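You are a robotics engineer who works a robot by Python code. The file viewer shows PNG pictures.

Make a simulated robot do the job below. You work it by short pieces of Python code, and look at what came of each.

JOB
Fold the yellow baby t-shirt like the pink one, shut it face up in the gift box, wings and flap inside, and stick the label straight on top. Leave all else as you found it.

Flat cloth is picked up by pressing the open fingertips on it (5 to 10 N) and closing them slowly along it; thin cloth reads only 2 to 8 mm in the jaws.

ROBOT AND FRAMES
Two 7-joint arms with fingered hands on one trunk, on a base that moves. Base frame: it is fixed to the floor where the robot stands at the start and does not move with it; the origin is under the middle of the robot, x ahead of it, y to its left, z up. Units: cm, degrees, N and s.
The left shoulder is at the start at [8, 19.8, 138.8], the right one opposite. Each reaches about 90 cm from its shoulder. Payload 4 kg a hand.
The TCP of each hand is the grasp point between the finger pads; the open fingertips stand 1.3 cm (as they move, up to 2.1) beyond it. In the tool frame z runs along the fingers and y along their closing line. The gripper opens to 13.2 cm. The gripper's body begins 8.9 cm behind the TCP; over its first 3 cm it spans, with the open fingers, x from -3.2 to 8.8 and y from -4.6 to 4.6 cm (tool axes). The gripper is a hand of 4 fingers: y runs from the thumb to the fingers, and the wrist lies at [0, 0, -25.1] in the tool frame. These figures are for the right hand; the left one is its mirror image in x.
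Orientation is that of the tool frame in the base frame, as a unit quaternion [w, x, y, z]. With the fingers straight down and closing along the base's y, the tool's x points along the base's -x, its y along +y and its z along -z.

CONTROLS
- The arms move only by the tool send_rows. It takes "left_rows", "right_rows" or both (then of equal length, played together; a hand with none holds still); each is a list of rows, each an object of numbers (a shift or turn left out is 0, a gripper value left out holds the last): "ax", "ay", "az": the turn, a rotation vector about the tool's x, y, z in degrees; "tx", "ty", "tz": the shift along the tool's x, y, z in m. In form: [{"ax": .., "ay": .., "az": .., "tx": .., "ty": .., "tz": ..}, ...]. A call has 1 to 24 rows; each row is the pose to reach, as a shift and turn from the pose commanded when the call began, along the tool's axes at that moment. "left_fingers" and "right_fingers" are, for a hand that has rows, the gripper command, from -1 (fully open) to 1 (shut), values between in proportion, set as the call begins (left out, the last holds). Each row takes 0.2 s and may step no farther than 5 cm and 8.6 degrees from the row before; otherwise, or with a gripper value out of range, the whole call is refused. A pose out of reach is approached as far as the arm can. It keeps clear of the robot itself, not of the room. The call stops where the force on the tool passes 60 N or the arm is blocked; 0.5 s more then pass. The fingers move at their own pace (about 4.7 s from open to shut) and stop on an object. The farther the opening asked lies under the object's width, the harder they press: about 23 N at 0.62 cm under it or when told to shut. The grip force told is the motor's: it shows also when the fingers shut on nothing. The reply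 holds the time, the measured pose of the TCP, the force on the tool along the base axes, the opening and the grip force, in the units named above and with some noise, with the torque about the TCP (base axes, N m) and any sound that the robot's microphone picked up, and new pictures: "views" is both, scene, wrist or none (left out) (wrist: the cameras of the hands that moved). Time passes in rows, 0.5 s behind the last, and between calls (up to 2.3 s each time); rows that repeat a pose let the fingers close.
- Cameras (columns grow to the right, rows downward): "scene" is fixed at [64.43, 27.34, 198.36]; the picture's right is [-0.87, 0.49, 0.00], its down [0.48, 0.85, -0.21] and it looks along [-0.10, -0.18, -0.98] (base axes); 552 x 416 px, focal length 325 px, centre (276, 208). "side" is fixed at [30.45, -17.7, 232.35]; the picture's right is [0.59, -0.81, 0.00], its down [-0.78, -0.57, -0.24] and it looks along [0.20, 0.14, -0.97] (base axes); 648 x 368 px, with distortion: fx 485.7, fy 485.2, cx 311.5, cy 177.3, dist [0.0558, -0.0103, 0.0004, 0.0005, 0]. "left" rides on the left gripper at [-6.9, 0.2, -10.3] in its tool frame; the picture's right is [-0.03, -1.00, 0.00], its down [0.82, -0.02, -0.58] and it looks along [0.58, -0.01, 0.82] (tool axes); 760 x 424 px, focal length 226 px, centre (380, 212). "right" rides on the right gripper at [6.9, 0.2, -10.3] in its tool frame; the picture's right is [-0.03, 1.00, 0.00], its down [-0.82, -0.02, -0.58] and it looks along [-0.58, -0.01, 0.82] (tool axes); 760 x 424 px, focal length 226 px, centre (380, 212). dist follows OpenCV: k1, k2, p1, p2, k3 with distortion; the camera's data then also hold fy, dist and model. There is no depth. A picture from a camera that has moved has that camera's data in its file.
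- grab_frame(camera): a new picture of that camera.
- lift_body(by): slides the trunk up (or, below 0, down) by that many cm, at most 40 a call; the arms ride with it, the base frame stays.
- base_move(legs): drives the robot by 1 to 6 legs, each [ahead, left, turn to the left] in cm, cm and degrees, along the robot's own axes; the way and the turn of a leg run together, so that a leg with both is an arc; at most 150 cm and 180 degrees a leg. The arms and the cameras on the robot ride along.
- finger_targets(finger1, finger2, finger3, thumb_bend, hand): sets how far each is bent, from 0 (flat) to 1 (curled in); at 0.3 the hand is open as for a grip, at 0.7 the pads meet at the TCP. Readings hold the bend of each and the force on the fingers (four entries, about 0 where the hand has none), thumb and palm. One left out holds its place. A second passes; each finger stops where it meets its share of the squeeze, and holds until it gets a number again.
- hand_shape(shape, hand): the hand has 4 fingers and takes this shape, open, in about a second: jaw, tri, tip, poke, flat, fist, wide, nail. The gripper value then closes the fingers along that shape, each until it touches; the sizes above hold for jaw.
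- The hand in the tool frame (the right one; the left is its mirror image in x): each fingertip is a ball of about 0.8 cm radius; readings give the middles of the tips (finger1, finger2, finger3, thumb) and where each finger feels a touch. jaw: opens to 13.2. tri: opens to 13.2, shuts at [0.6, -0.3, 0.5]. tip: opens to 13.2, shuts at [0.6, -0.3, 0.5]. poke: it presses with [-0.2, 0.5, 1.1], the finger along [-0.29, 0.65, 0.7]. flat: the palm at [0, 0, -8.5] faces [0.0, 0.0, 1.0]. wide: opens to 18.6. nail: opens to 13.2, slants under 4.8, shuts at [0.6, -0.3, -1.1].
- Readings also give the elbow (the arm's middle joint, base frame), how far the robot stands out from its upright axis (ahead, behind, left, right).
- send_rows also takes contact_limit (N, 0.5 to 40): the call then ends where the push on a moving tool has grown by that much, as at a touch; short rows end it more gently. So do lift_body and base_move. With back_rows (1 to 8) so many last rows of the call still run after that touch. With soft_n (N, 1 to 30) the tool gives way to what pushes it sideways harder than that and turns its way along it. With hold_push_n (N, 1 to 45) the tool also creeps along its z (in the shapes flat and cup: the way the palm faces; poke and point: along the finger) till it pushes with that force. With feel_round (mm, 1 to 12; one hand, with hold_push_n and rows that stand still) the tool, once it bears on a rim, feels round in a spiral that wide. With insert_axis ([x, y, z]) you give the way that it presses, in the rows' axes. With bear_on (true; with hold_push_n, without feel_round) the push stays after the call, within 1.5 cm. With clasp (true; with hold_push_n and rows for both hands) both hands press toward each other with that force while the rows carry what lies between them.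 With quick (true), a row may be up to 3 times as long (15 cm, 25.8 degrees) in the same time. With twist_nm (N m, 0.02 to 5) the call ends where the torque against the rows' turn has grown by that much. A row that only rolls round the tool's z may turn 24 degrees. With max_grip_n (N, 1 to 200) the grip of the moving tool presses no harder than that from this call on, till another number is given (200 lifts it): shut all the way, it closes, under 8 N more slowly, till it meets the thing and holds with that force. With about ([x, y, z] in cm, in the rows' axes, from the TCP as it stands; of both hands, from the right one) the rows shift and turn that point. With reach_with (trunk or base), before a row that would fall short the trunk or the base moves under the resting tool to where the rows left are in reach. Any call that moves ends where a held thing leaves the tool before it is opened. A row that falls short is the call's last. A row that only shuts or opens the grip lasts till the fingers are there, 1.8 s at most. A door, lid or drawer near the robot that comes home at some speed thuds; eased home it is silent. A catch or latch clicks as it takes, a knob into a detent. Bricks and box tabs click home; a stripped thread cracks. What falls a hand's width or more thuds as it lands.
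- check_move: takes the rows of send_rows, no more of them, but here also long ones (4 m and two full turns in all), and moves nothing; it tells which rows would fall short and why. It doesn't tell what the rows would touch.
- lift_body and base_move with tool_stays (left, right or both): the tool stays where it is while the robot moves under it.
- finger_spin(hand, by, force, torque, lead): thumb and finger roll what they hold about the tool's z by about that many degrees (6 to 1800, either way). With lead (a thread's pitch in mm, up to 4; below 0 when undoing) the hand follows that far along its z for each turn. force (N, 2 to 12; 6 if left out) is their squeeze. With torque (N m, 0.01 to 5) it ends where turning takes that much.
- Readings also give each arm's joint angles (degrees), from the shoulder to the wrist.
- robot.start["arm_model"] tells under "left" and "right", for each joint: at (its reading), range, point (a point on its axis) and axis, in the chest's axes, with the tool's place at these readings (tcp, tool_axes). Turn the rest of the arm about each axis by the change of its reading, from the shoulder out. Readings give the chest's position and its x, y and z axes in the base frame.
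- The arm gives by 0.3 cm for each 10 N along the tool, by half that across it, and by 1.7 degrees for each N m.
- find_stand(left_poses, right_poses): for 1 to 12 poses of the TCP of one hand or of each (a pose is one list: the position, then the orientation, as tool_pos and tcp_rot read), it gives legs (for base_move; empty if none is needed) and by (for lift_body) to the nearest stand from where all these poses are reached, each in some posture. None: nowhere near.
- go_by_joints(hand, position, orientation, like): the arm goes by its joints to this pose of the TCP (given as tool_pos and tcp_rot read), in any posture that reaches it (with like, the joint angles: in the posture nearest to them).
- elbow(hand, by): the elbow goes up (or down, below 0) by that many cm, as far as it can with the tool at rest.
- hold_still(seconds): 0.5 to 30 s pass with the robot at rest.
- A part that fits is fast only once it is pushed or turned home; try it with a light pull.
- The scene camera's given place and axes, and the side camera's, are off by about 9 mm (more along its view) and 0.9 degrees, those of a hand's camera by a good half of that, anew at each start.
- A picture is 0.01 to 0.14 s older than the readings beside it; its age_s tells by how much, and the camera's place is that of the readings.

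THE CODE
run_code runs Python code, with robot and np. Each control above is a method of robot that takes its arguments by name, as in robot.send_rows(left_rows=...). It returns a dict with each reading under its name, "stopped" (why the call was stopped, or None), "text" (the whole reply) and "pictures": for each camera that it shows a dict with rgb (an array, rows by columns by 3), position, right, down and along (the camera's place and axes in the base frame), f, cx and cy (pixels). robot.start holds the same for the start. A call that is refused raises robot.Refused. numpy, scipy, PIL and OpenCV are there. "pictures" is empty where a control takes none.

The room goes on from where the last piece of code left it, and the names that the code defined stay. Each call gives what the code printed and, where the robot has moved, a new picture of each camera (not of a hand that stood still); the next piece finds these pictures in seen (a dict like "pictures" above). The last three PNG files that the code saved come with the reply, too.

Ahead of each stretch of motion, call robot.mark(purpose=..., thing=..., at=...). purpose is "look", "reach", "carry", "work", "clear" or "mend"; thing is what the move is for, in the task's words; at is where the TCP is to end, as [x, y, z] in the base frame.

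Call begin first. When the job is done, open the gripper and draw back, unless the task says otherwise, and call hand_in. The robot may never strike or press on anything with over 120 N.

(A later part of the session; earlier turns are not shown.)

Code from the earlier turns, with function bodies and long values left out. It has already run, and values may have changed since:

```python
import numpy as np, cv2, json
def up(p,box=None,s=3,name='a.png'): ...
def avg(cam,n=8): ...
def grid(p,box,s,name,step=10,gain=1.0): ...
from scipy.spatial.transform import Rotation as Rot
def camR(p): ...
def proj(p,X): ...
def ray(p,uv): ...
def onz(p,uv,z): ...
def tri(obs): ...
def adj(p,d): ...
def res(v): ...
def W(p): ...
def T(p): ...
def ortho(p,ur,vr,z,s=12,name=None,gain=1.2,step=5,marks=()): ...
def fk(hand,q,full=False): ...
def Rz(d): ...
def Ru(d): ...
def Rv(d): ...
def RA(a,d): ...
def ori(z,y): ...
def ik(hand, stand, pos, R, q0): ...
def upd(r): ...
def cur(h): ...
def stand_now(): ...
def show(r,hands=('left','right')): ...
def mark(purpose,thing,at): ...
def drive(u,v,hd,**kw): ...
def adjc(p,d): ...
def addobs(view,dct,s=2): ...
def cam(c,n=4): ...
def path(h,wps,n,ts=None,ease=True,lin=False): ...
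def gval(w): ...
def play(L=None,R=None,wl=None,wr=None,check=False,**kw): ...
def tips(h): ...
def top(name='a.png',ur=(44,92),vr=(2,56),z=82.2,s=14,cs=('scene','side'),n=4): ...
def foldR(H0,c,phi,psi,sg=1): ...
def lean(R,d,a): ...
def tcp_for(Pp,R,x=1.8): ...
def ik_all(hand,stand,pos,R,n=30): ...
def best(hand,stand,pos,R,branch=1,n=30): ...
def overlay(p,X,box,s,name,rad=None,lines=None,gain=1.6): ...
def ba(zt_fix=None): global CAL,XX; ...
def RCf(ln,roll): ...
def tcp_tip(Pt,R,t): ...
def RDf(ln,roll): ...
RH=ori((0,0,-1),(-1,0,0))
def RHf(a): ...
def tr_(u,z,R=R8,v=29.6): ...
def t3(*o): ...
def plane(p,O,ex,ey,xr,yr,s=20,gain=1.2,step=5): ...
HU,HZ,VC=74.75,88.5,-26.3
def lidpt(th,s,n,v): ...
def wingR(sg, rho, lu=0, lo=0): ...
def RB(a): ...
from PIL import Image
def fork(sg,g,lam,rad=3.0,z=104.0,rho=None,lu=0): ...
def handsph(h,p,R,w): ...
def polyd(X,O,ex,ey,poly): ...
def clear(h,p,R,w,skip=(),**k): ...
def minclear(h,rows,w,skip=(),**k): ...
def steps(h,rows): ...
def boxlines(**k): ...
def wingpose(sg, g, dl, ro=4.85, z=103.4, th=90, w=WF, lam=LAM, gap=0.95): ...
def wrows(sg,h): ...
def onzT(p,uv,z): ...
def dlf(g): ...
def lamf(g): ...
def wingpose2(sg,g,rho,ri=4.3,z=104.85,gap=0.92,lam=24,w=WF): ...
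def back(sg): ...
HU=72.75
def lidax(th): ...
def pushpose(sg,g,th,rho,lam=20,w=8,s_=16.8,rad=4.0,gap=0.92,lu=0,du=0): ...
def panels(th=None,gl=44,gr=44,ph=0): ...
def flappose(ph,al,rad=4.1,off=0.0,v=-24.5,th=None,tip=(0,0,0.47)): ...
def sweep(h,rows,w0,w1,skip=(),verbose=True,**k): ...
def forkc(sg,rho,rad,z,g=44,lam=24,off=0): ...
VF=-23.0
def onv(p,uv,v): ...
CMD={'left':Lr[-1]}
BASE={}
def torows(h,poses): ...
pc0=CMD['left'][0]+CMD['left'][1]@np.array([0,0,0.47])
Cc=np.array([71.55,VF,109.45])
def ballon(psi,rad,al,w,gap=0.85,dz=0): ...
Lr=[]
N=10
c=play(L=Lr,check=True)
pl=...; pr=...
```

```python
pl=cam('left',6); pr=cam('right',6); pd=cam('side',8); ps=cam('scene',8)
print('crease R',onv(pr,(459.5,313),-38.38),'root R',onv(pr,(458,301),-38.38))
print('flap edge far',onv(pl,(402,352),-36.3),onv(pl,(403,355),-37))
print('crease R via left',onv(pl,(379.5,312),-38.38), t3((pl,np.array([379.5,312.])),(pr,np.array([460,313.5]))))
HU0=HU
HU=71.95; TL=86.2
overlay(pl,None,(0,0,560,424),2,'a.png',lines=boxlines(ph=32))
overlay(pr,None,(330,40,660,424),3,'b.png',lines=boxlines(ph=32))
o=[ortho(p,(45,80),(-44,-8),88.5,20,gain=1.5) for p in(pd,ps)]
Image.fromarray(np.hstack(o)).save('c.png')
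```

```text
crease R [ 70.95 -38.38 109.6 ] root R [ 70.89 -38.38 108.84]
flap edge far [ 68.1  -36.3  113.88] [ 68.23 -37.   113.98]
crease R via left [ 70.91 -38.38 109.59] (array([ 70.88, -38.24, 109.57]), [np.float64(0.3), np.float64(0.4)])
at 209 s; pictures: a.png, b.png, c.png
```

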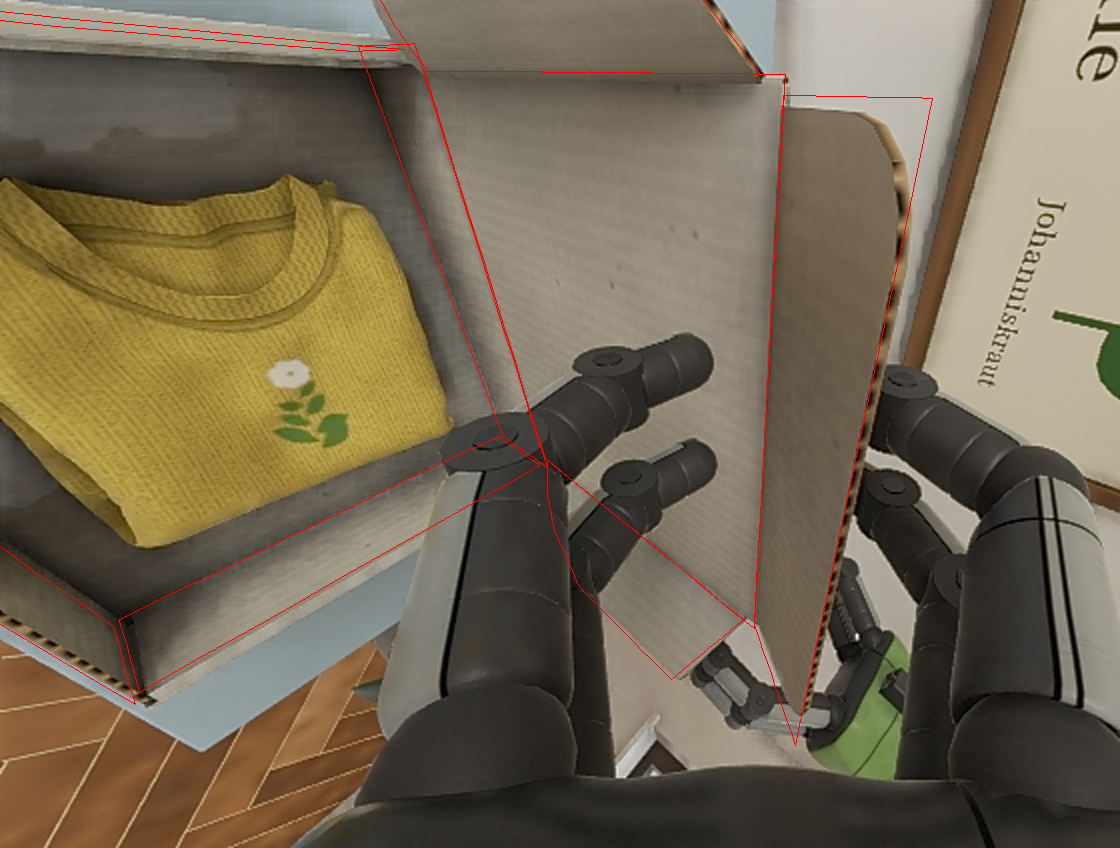

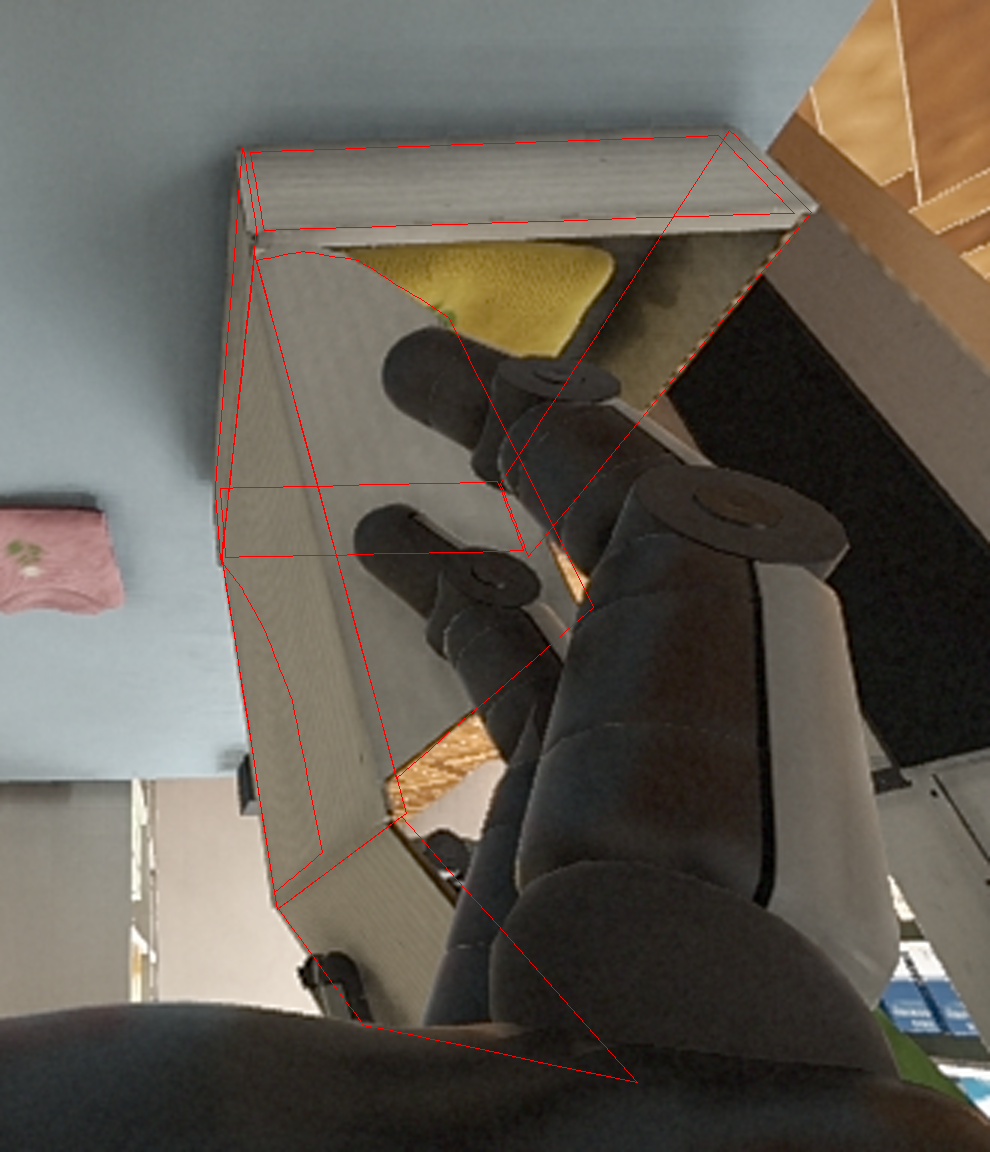

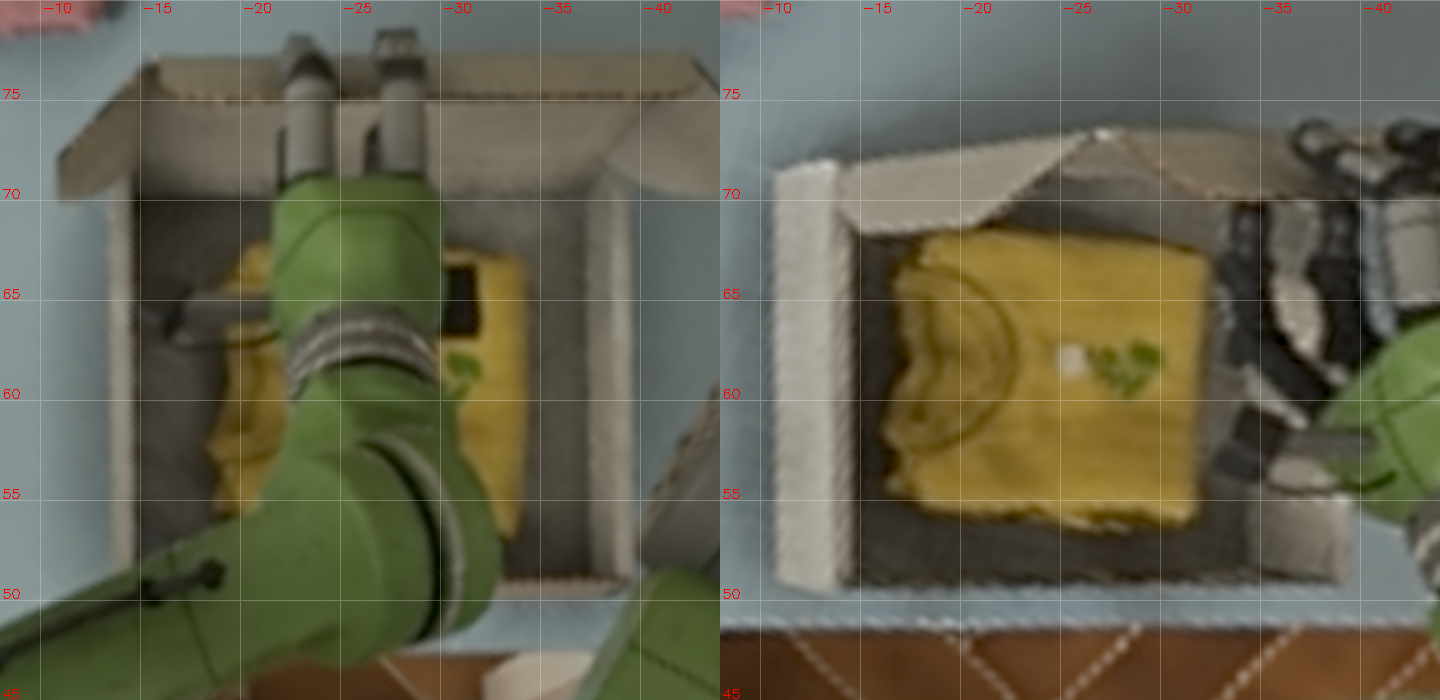

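```python
HU=72.1; TL=86.7; VW={1:-14.88,-1:-38.33}; PH=31
def RL_(al,lam,rho=0): return lean(Rz(rho)@lean(RH,(0,1),lam),(-1,0),al)
pWl,RWl=pushpose(1,43,TL,0,gap=1.9,rad=4.35); pWr,RWr=pushpose(-1,43,TL,0,gap=1.9,rad=4.35)
Lw=[((69.2,-22.3,111.7),RL_(50,0)),((69.7,-16.0,112.4),RL_(40,3)),((71.0,-9.8,111.4),RL_(22,11)),((73.9,-7.6,107.6),RL_(5,19)),(pWl,RWl)]
Lr=path('left',Lw,18,ts=[0.14,0.36,0.6,0.83,1])
Rr=path('right',[(pWr,RWr)],18)
print(steps('left',Lr),pWl)
sweep('left',Lr,2.88,8,ph=PH,gl=43); sweep('right',Rr,8,8,ph=PH,gr=43);
def radf(g): return float(np.interp(g,[43,97],[4.35,3.65]))
def rhof(g): return float(np.interp(g,[43,97],[0,14]))
gs=[44,50,57,64,71,78,85,91,95,97]
L2=[pushpose(1,g,TL,rhof(g),rad=radf(g)) for g in gs]; R2=[pushpose(-1,g,TL,rhof(g),rad=radf(g)) for g in gs]
for (p,R),g in zip(L2,gs):
    o=clear('left',p,R,8,ph=PH,gl=g); print(g,o['wl'],o['lid'],o['flap'])
c=play(L=Lr,R=Rr,check=True)
```

```text
(np.float64(2.22), np.float64(6.44)) [ 74.36  -8.55 105.01]
left [(0, 'flap', 0.48), (1, 'flap', 1.15), (2, 'flap', 1.85), (3, 'flap', 2.11), (4, 'flap', 2.16), (5, 'flap', 2.3), (6, 'wl', 2.25), (7, 'wl', 2.01), (8, 'wl', 2.22), (9, 'wl', 2.36), (10, 'wl', 1.94), (11, 'wl', 1.61), (12, 'wl', 1.5), (13, 'wl', 1.52), (14, 'wl', 1.49), (15, 'wl', 1.33), (16, 'wl', 1.13), (17, 'wl', 0.92)]
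right [(0, 'wr', 2.23), (1, 'wr', 2.18), (2, 'wr', 2.11), (3, 'wr', 2.04), (4, 'wr', 1.96), (5, 'wr', 1.87), (6, 'wr', 1.78), (7, 'wr', 1.69), (8, 'wr', 1.6), (9, 'wr', 1.5), (10, 'wr', 1.41), (11, 'wr', 1.32), (12, 'wr', 1.24), (13, 'wr', 1.15), (14, 'wr', 1.08), (15, 'wr', 1.02), (16, 'wr', 0.96), (17, 'wr', 0.92)]
44 (-0.05, ('fin', 1, 1)) (3.48, ('tip', 1, 1)) (5.05, ('fin', 1, 1))
50 (-0.0, ('fin', 1, 1)) (3.41, ('tip', 1, 1)) (4.97, ('fin', 1, 1))
57 (0.0, ('tip', 1, 1)) (3.32, ('tip', 1, 1)) (4.71, ('prox', 1, 1))
64 (0.0, ('tip', 1, 1)) (3.23, ('tip', 1, 1)) (4.39, ('prox', 1, 1))
71 (-0.0, ('tip', 1, 1)) (3.14, ('tip', 1, 1)) (4.06, ('prox', 1, 1))
78 (0.0, ('tip', 1, 1)) (3.05, ('tip', 1, 1)) (3.71, ('prox', 1, 1))
85 (0.0, ('tip', 1, 1)) (2.97, ('tip', 1, 1)) (3.32, ('prox', 1, 1))
91 (-0.0, ('tip', 1, 1)) (2.89, ('tip', 1, 1)) (2.99, ('prox', 1, 1))
95 (0.0, ('tip', 1, 1)) (2.84, ('tip', 1, 1)) (2.76, ('prox', 1, 1))
97 (-0.0, ('tip', 1, 1)) (2.81, ('tip', 1, 1)) (2.65, ('prox', 1, 1))
check: every row is in reach
left fingertips at the last pose, as now bent (base frame): [[69.7, -19.7, 104.0], [69.1, -23.0, 105.2], [73.4, -23.8, 105.2], [74.0, -20.4, 104.0]]
right fingertips at the last pose, as now bent (base frame): [[60.4, -57.8, 103.9], [60.9, -54.4, 105.2], [70.2, -56.0, 105.0], [69.7, -59.4, 103.9]]
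at 209 s; pictures: scene, side
```

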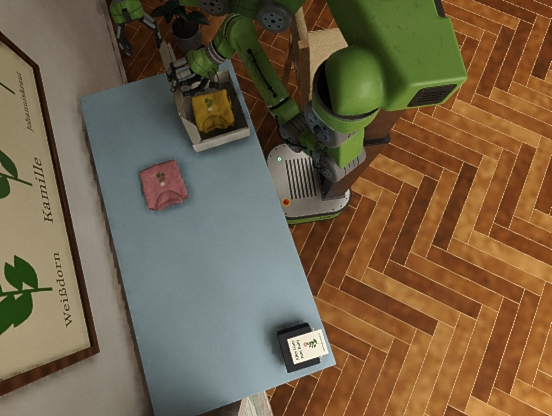

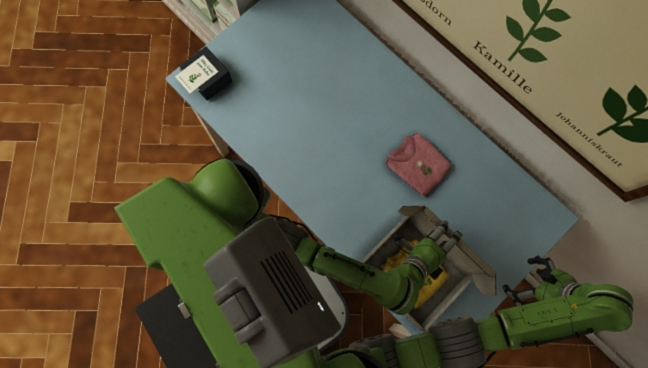

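```python
mark('reach','wings of the gift box',pWl)
r=play(L=Lr,R=Rr,wl=8)
pl=cam('left',4); pr=cam('right',4); pd=cam('side',4)
overlay(pl,None,(130,0,630,424),2,'a.png',lines=boxlines(ph=PH,gl=43,gr=43))
overlay(pr,None,(130,0,630,424),2,'b.png',lines=boxlines(ph=PH,gl=43,gr=43))
overlay(pd,None,(340,160,560,350),5,'c.png',lines=boxlines(ph=PH,gl=43,gr=43))
```

```text
t 213.2 stopped None
left pos [ 74.29  -8.5  105.02] z [ 0.   -0.34 -0.94] y [-1. -0. -0.] F [ 0.46 -0.32  2.1 ] w 7.92 gf 0.1 ff [0.0, 0.1, 0.0, 0.1, 0.1, 0.0] q [ -7 -11  71  62 138 152 -36]
right pos [ 74.39 -44.62 105.  ] z [-0.    0.34 -0.94] y [-1. -0.  0.] F [ 2.   -0.96  0.3 ] w 7.97 gf 0.0 ff [0.1, 0.0, 0.0, 0.0, 0.0, 0.0] q [ 20  22  64  21 134 154 -88]
at 213 s; pictures: scene, right, left, side, a.png, b.png, c.png
```

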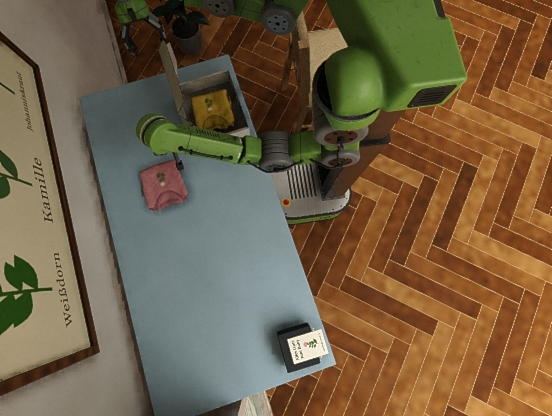

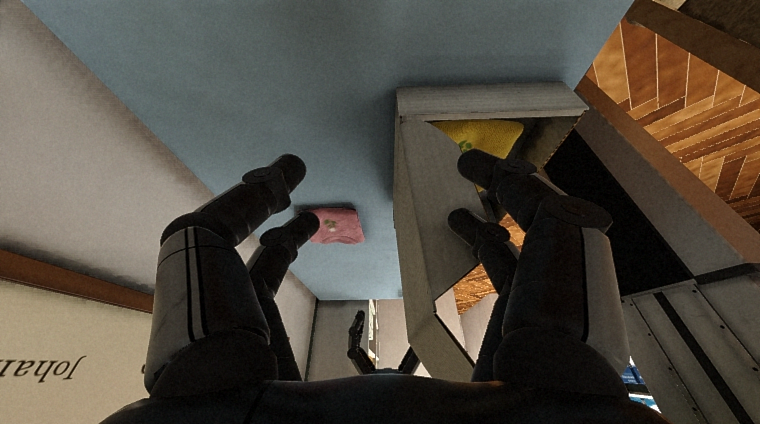

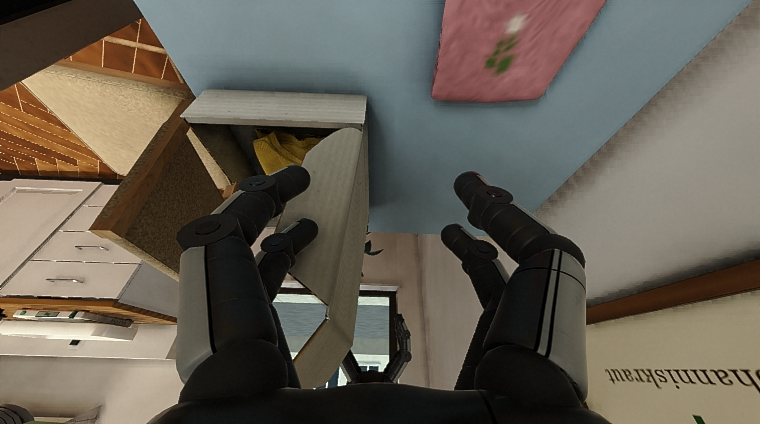

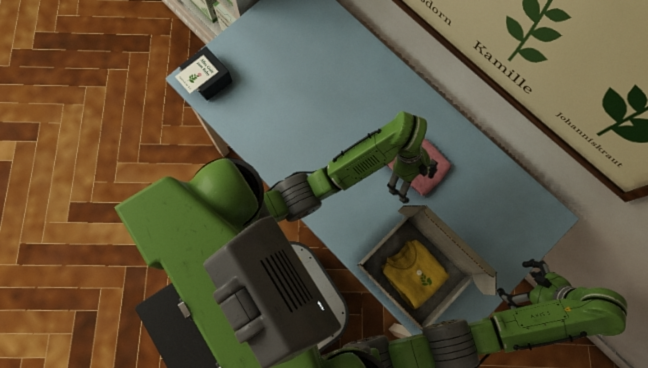

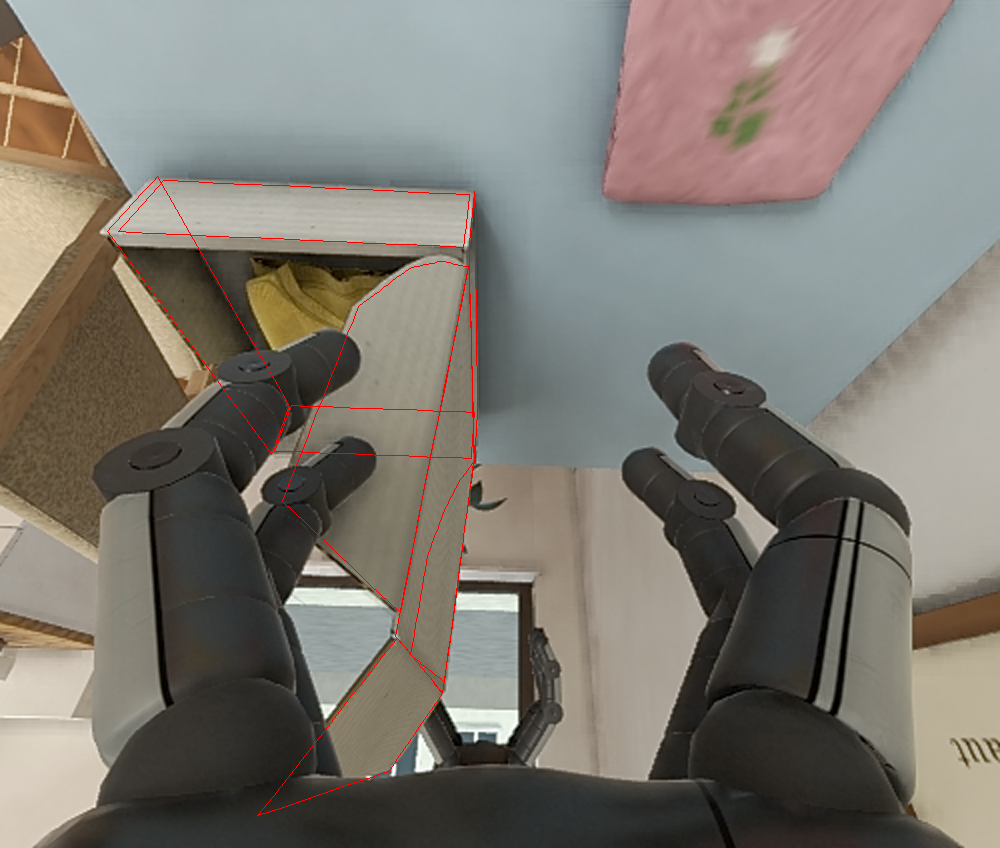

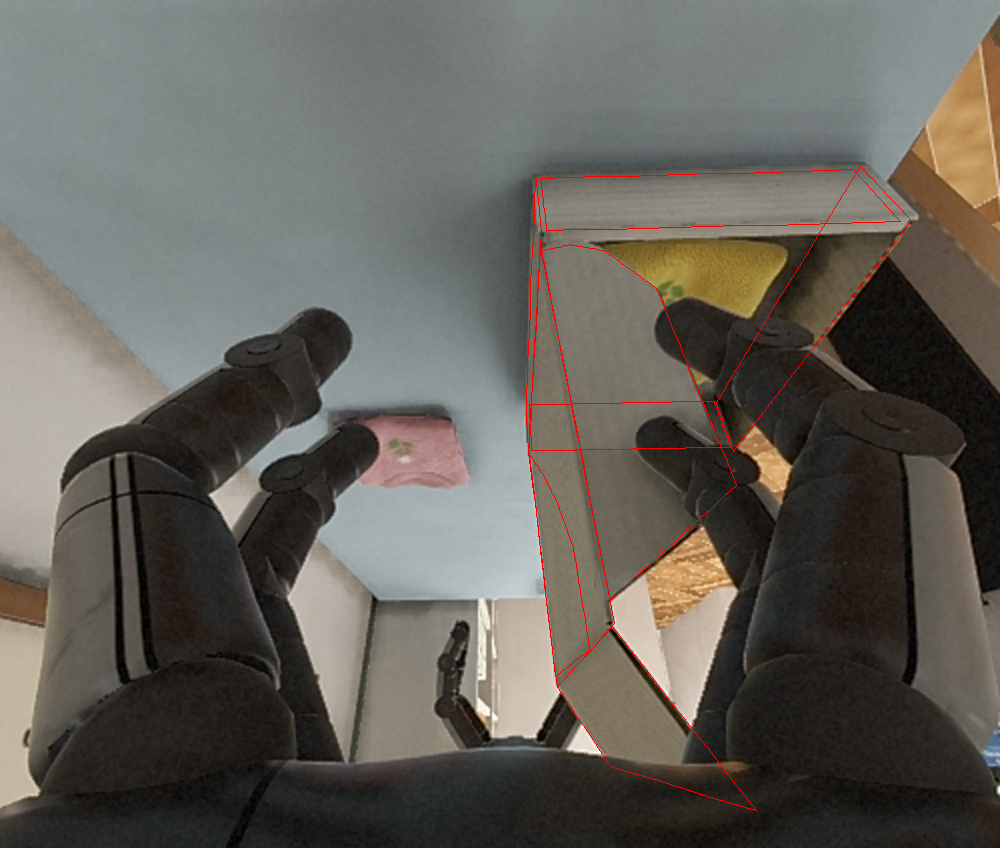

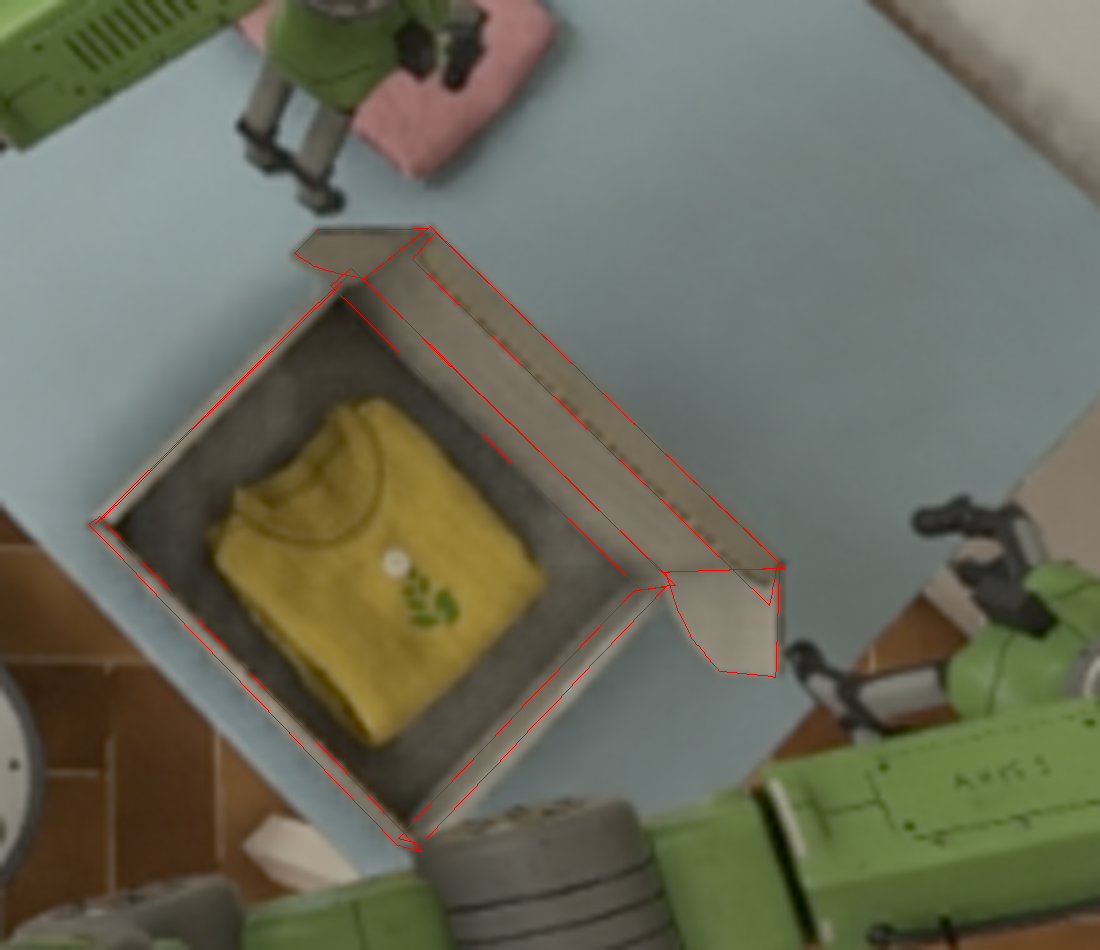

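```python
def duf(th): return float(np.interp(th,[24,60,86.7],[1.8,0.5,0]))
def seq(sg):
    rows=[pushpose(sg,43,TL,0,gap=1.35,rad=4.35)]+[pushpose(sg,g,TL,rhof(g),rad=radf(g)) for g in gs]
    for th in(85,82,78,74,70,66,63.5,62): rows.append(pushpose(sg,97,th,14,rad=3.65,du=duf(th),s_=16.75))
    return rows
L2=seq(1); R2=seq(-1); print(steps('left',L2),steps('right',R2))
c=play(L=L2,R=R2,check=True)
if 'short' not in c['text']:
    mark('work','lid and wings of the gift box',L2[-1][0])
    r=play(L=L2,R=R2); BASE['left']=L2[-1]; BASE['right']=R2[-1]
    print([l for l in r['text'].split('\n') if 'touch' in l or 'torque' in l]); print(L2[-1][0],R2[-1][0])
    pl=cam('left',4); pr=cam('right',4); pd=cam('side',4)
    HU_=HU; HU=HU_+duf(62); bl=boxlines(th=62,ph=PH,gl=95,gr=95); HU=HU_
    overlay(pl,None,(130,0,630,424),2,'a.png',lines=bl)
    overlay(pr,None,(130,0,630,424),2,'b.png',lines=bl)
    overlay(pd,None,(340,160,560,350),5,'c.png',lines=bl)
```

```text
(np.float64(1.14), np.float64(1.81)) (np.float64(1.14), np.float64(1.81))
check: every row is in reach
left fingertips at the last pose, as now bent (base frame): [[57.6, -21.7, 100.3], [57.8, -25.1, 101.6], [67.4, -24.5, 101.6], [67.2, -21.1, 100.3]]
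right fingertips at the last pose, as now bent (base frame): [[52.2, -52.2, 100.3], [53.5, -49.1, 101.6], [62.2, -52.9, 101.4], [60.9, -56.1, 100.3]]
t 218.1 stopped None
left pos [ 65.61 -11.46 101.45] z [ 0.08 -0.33 -0.94] y [-0.97 -0.24  0.  ] F [0.56 1.42 2.1 ] w 8.07 gf 0.0 ff [0.0, 0.4, 0.1, 0.0, 0.0, 0.0] q [-18 -25  60  90 140 143  -7]
right pos [ 65.59 -41.74 101.43] z [ 0.08  0.33 -0.94] y [-0.97  0.24  0.01] F [ 1.38 -0.87  0.9 ] w 8.0 gf 0.0 ff [0.0, 0.4, 0.0, 0.1, 0.1, 0.0] q [ 23 -14  83  41 136 154 -76]
['left_wrist_torque: [0.21, 0.1, -0.08]', 'left_touch: [-, [2.02, 6.6, -1.24], -, -]', 'right_wrist_torque: [0.12, 0.17, 0.31]', 'right_touch: [-, [-2.19, 6.54, -1.18], -, -]']
[ 65.61 -11.45 101.36] [ 65.61 -41.76 101.36]
at 218 s; pictures: scene, right, left, side, a.png, b.png, c.png
```

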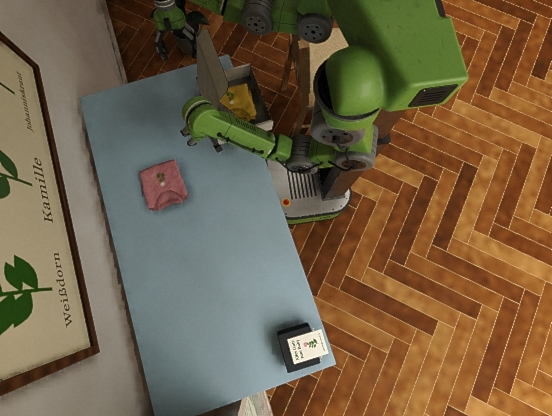

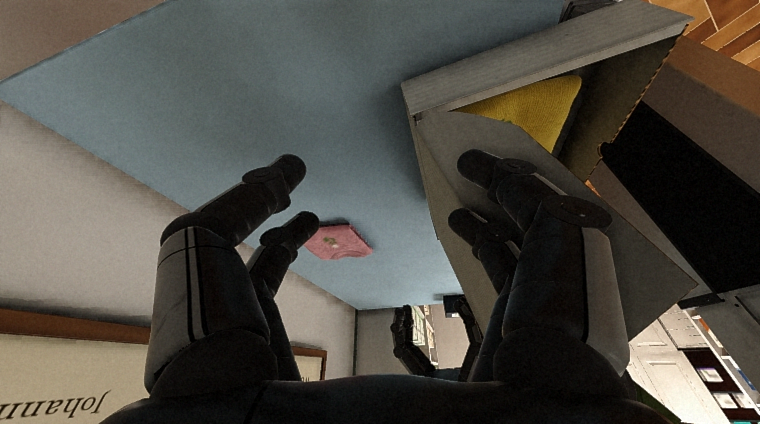

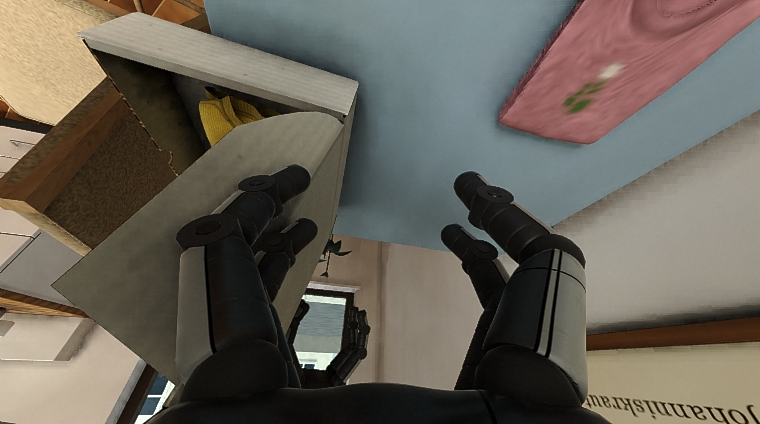

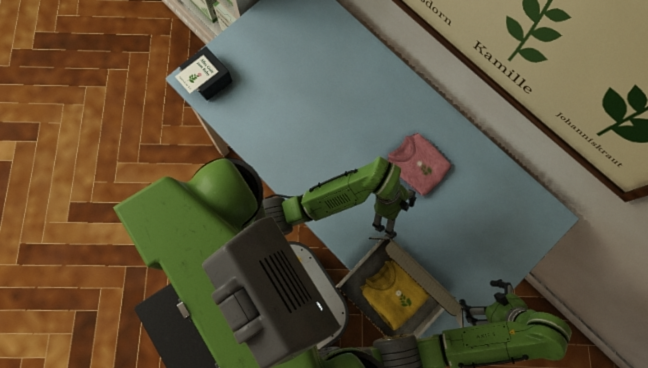

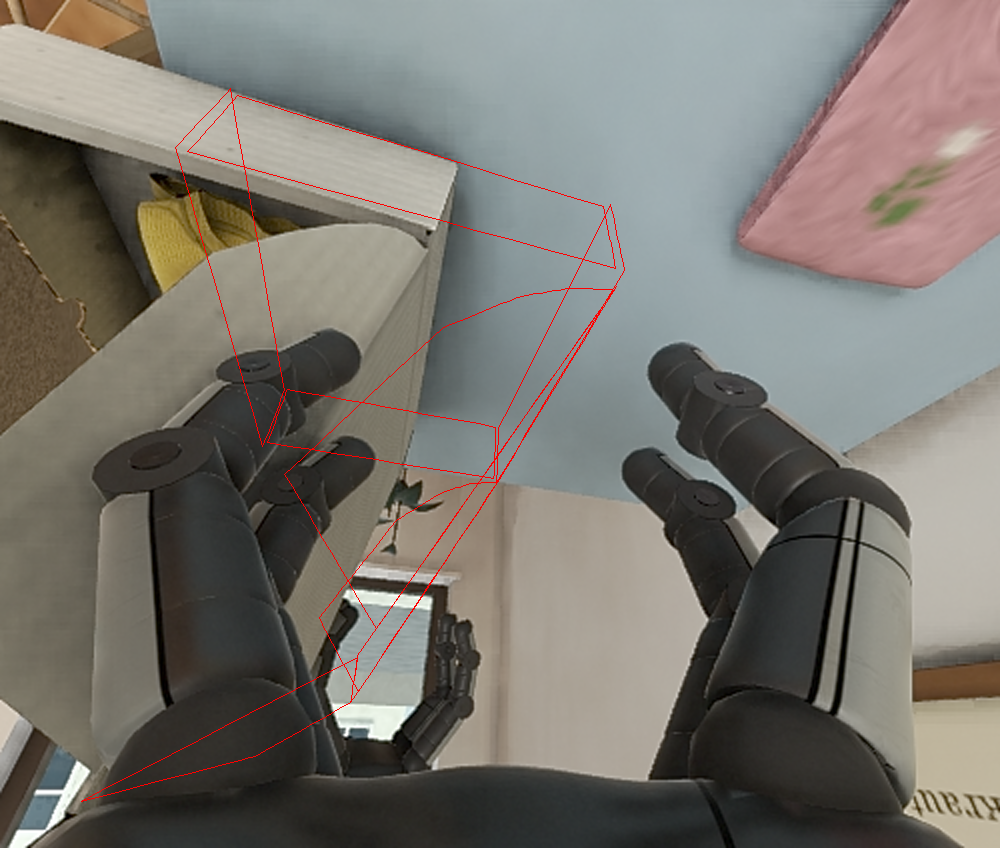

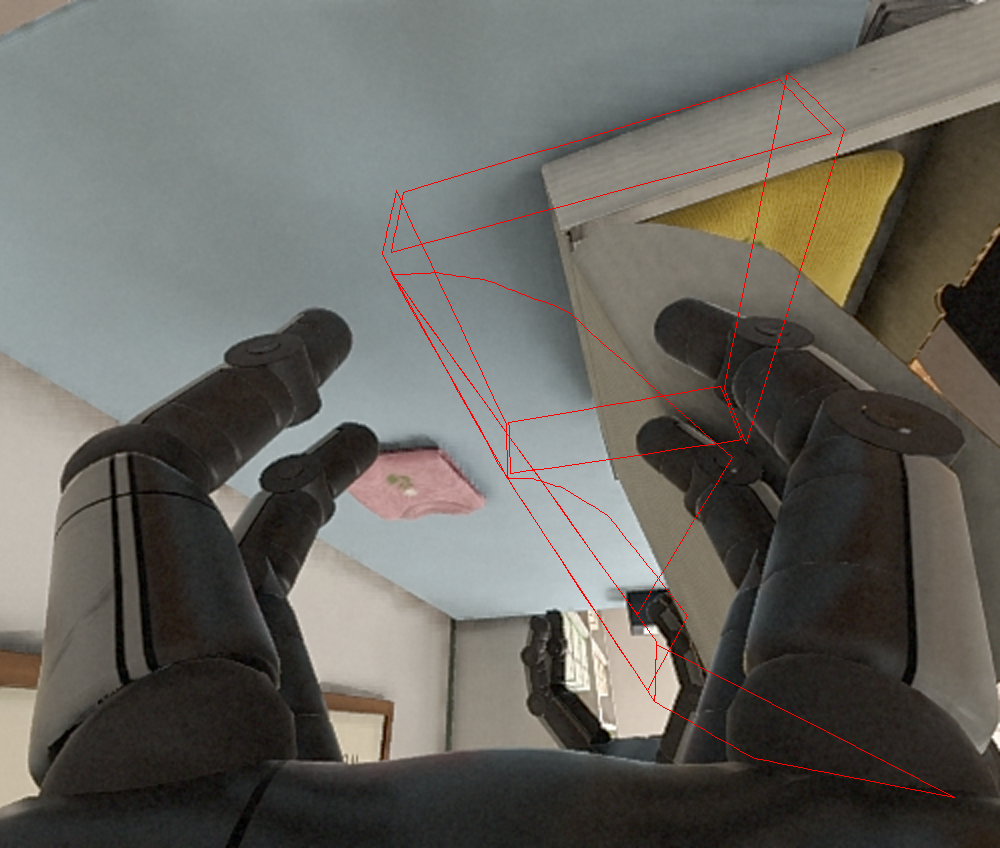

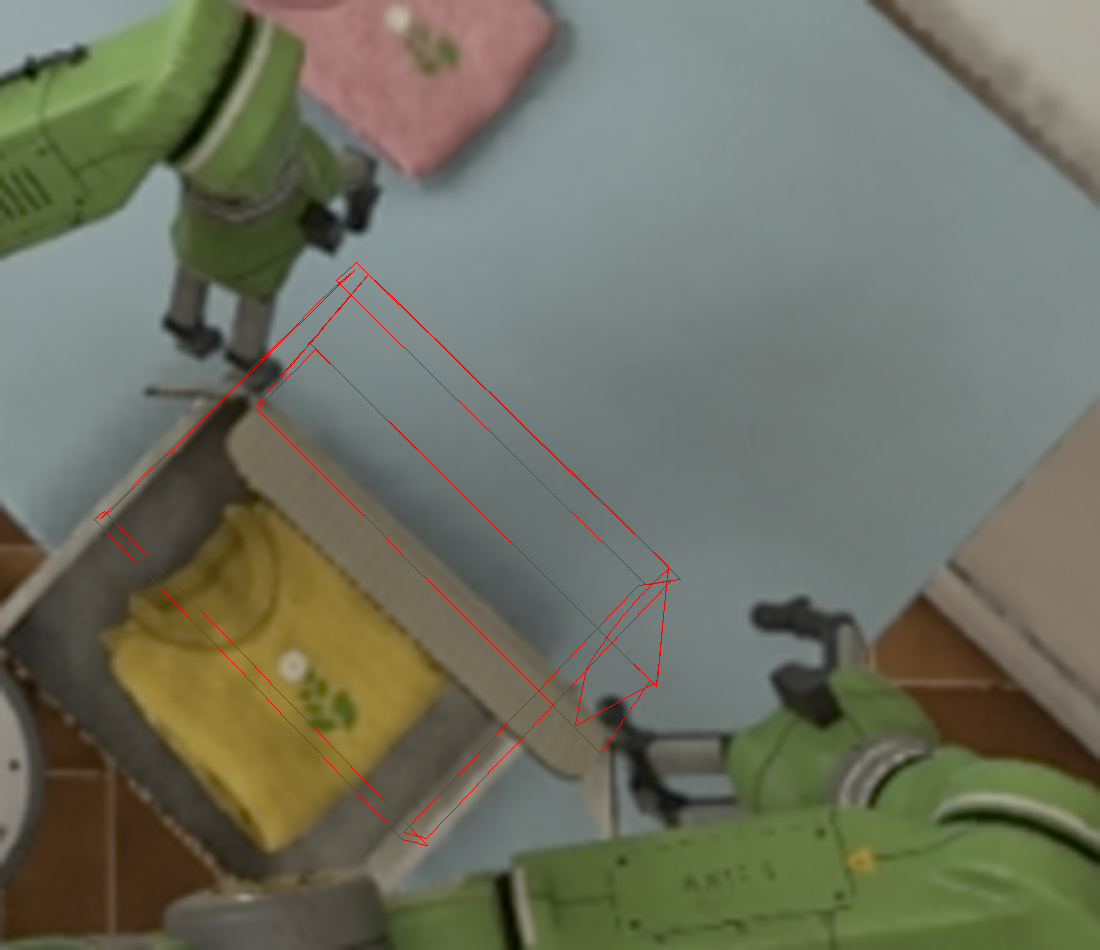

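```python
BASE.clear()
pl=cam('left',6); pr=cam('right',6); pd=cam('side',8); ps=cam('scene',8)
o=[ortho(p,(35,80),(-48,-4),88.5,16,gain=1.5) for p in(pd,ps)]
Image.fromarray(np.hstack(o)).save('c.png')
HU=62.7; TL=86
overlay(pl,None,(0,0,560,424),2,'a.png',lines=boxlines(ph=PH,gl=46,gr=46))
overlay(pr,None,(200,0,760,424),2,'b.png',lines=boxlines(ph=PH,gl=46,gr=46))
print('L rear bottom',onzT(pl,(358,82),82.05),'rim',onzT(pl,(347.5,115),88.5),'front rim',onzT(pl,(78,34),88.5))
print('R rear bottom',onzT(pr,(401,83),82.05),'rim',onzT(pr,(408.5,115),88.5),'front rim',onzT(pr,(693,16),88.5))
Image.open('c.png').save('c.png')
```

```text
L rear bottom [ 63.13 -14.26  82.05] rim [ 62.67 -14.44  88.5 ] front rim [ 41.91 -13.7   88.5 ]
R rear bottom [ 63.88 -38.24  82.05] rim [ 63.58 -38.16  88.5 ] front rim [ 42.61 -40.12  88.5 ]
at 218 s; pictures: a.png, b.png, c.png
```

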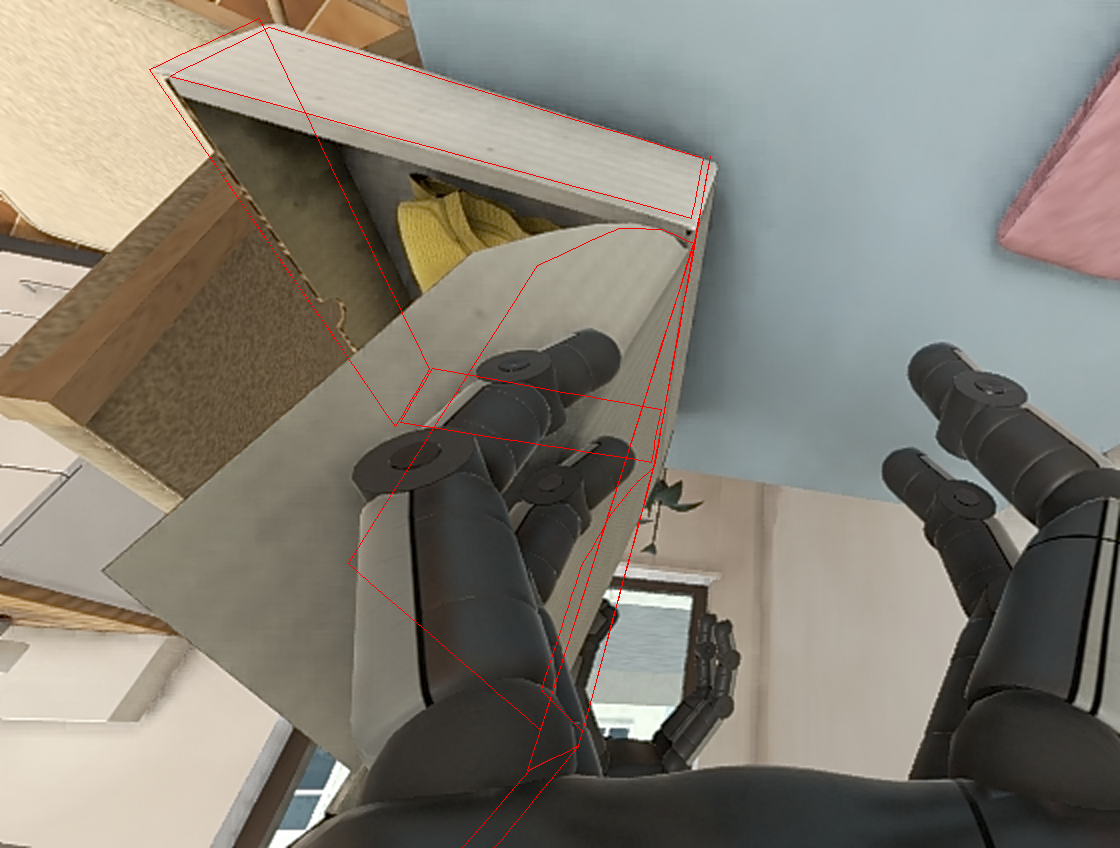

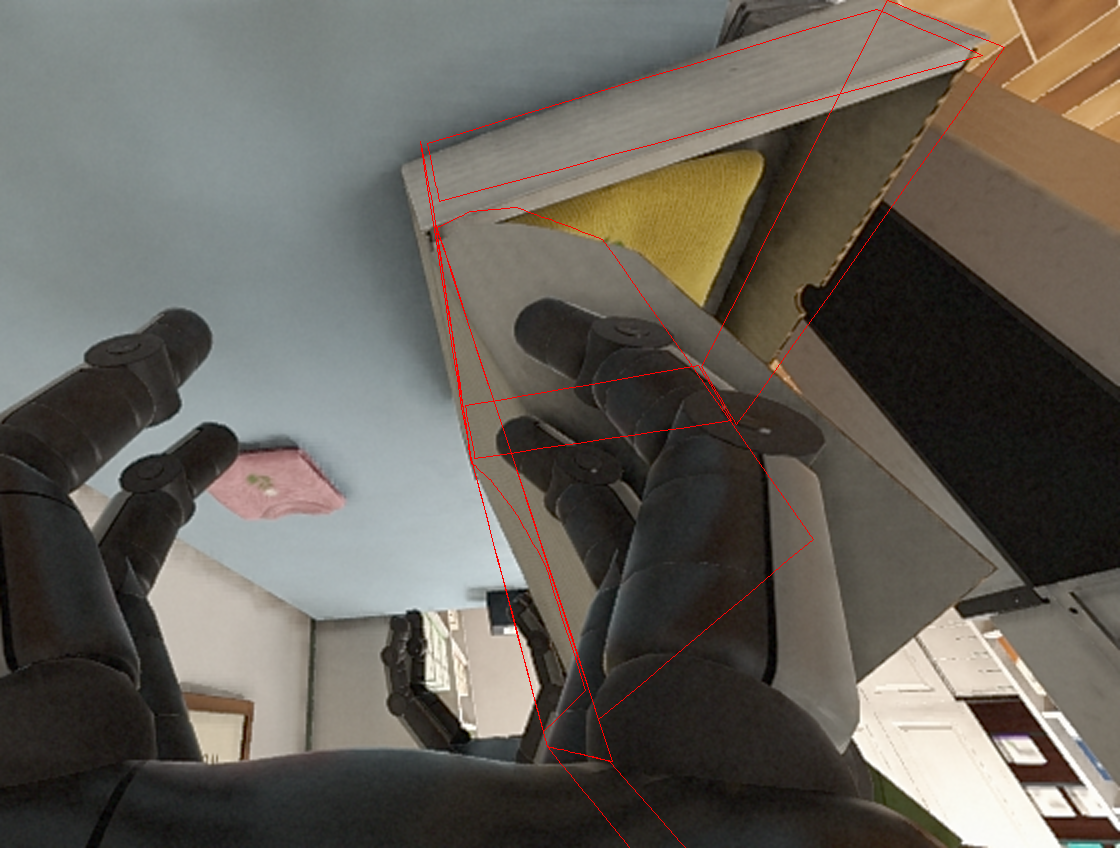

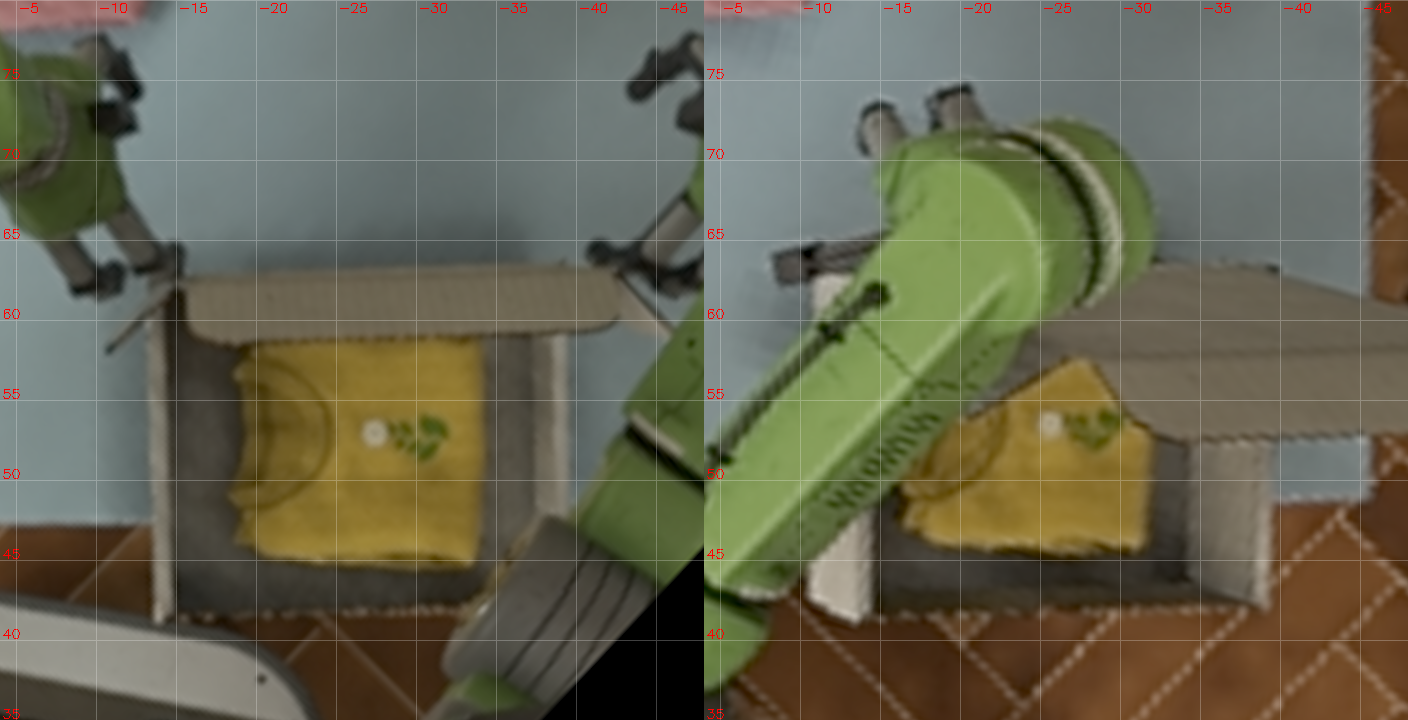

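```python
from scipy.optimize import least_squares
def wcorner(sg,H,th,g):
    s,n=lidax(th); G=np.radians(g); return np.array([H,VW[sg],HZ])+18.1*s+5.25*(np.array([0,sg,0.])*np.cos(G)+n*np.sin(G))
VW={1:-14.62,-1:-38.07}
for sg,p,uv,H in((1,pl,(52.5,285.5),62.8),(-1,pr,(698.5,287.5),63.5)):
    f=least_squares(lambda x:proj(p,W(wcorner(sg,H,x[0],x[1])[None]))[0]-np.array(uv),[75,46]); print(f.x,f.fun)
st=stand_now()
def sidepose(sg,u,vw,lam=28,lu=0,w=8,z=87.2,off=0.8):
    R=lean(lean(RH,(0,sg),lam),(1,0),lu)
    return tcp_tip((u,vw+sg*off,z),R,(1.8*sg,0,0.47)),R
for u in(54,56,66):
  for lam,lu in((28,0),(22,0),(28,8),(22,8)):
    o=[]
    for h,sg,vw in(('left',1,-13.4),('right',-1,-39.3)):
        p,R=sidepose(sg,u,vw,lam,lu); b=best(h,st,p,R); o.append(None if b is None else (b[0],b[1].tolist(),b[3].tolist()))
    HU=63.1+(u>60)*11.6; p,R=sidepose(1,u,-13.4,lam,lu)
    print(u,lam,lu,o,[clear('left',p,R,8,th=t,gl=45,ph=31)['wl'][0] for t in(74,82)])
HU=63.1
```

```text
[74.74 66.79] [ 37.98 -44.54]
[74.64 72.24] [-39.06 -46.34]
54 28 0 [(-5, [-20, -13, -13, 132, 169, 110, -2], [54.0, 1.0, 109.0]), (20, [36, -24, 66, 49, 144, 144, -99], [54.0, -54.0, 109.0])] [0.75, 0.9]
54 22 0 [(5, [-25, -10, -13, 132, 159, 117, 0], [54.0, -1.0, 110.0]), (22, [33, -28, 66, 56, 142, 140, -94], [54.0, -51.0, 110.0])] [0.36, 0.39]
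54 28 8 [(-3, [-17, -9, -13, 128, 167, 121, -7], [57.0, 1.0, 109.0]), (21, [33, -21, 74, 32, 140, 142, -94], [57.0, -54.0, 109.0])] [1.19, 1.32]
54 22 8 [(7, [-21, -6, -13, 128, 157, 128, -7], [57.0, -1.0, 110.0]), (21, [30, -25, 74, 40, 138, 141, -91], [57.0, -51.0, 110.0])] [0.75, 0.6]
56 28 0 [(-4, [-18, -10, -13, 129, 168, 112, -5], [56.0, 1.0, 109.0]), (19, [34, -19, 62, 49, 145, 144, -96], [56.0, -54.0, 109.0])] [0.92, 1.01]
56 22 0 [(6, [-23, -8, -13, 130, 158, 119, -3], [56.0, -1.0, 110.0]), (21, [31, -23, 62, 56, 143, 141, -92], [56.0, -51.0, 110.0])] [0.67, 0.75]
56 28 8 [(-2, [-15, -5, -13, 125, 166, 123, -9], [59.0, 1.0, 109.0]), (22, [31, -16, 70, 32, 141, 142, -92], [59.0, -54.0, 109.0])] [1.41, 1.45]
56 22 8 [(7, [-19, -3, -13, 125, 157, 130, -10], [59.0, -1.0, 110.0]), (23, [28, -20, 70, 40, 138, 141, -89], [59.0, -51.0, 110.0])] [0.67, 0.68]
66 28 0 [(-3, [-10, 6, -13, 115, 167, 118, -15], [66.0, 1.0, 109.0]), (18, [25, 13, 20, 63, 146, 146, -88], [66.0, -54.0, 109.0])] [0.79, 0.94]
66 22 0 [(6, [-13, 7, -13, 115, 158, 123, -14], [66.0, -1.0, 110.0]), (20, [23, 7, 28, 63, 144, 142, -84], [66.0, -51.0, 110.0])] [0.41, 0.42]
66 28 8 [(0, [-8, 10, -13, 109, 164, 128, -18], [69.0, 1.0, 109.0]), (20, [23, 13, 37, 39, 144, 142, -84], [69.0, -54.0, 109.0])] [1.21, 1.35]
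66 22 8 [(9, [-11, 12, -13, 109, 155, 133, -19], [69.0, -1.0, 110.0]), (23, [21, 9, 41, 42, 141, 141, -81], [69.0, -51.0, 110.0])] [0.74, 0.69]
at 218 s; pictures: none, as the robot has not moved
```

```python
for z in(102,103,104,105,106): print(z,onzT(pl,(52,285.5),z),onzT(pr,(698,287.5),z))
print(T(pl['position']),T(pr['position']))
grid(pd,(330,215,490,345),7,'a.png',gain=1.6)
grid(ps,(180,15,290,140),8,'b.png',gain=1.6)
```

```text
102 [ 33.74 -36.25 102.  ] [ 35.91 -17.38 102.  ]
103 [ 38.07 -31.03 103.  ] [ 39.79 -22.2  103.  ]
104 [ 42.39 -25.81 104.  ] [ 43.68 -27.03 104.  ]
105 [ 46.72 -20.59 105.  ] [ 47.56 -31.85 105.  ]
106 [ 51.05 -15.38 106.  ] [ 51.45 -36.68 106.  ]
[ 62.78  -1.23 108.71] [ 63.17 -51.24 109.02]
at 218 s; pictures: a.png, b.png
```

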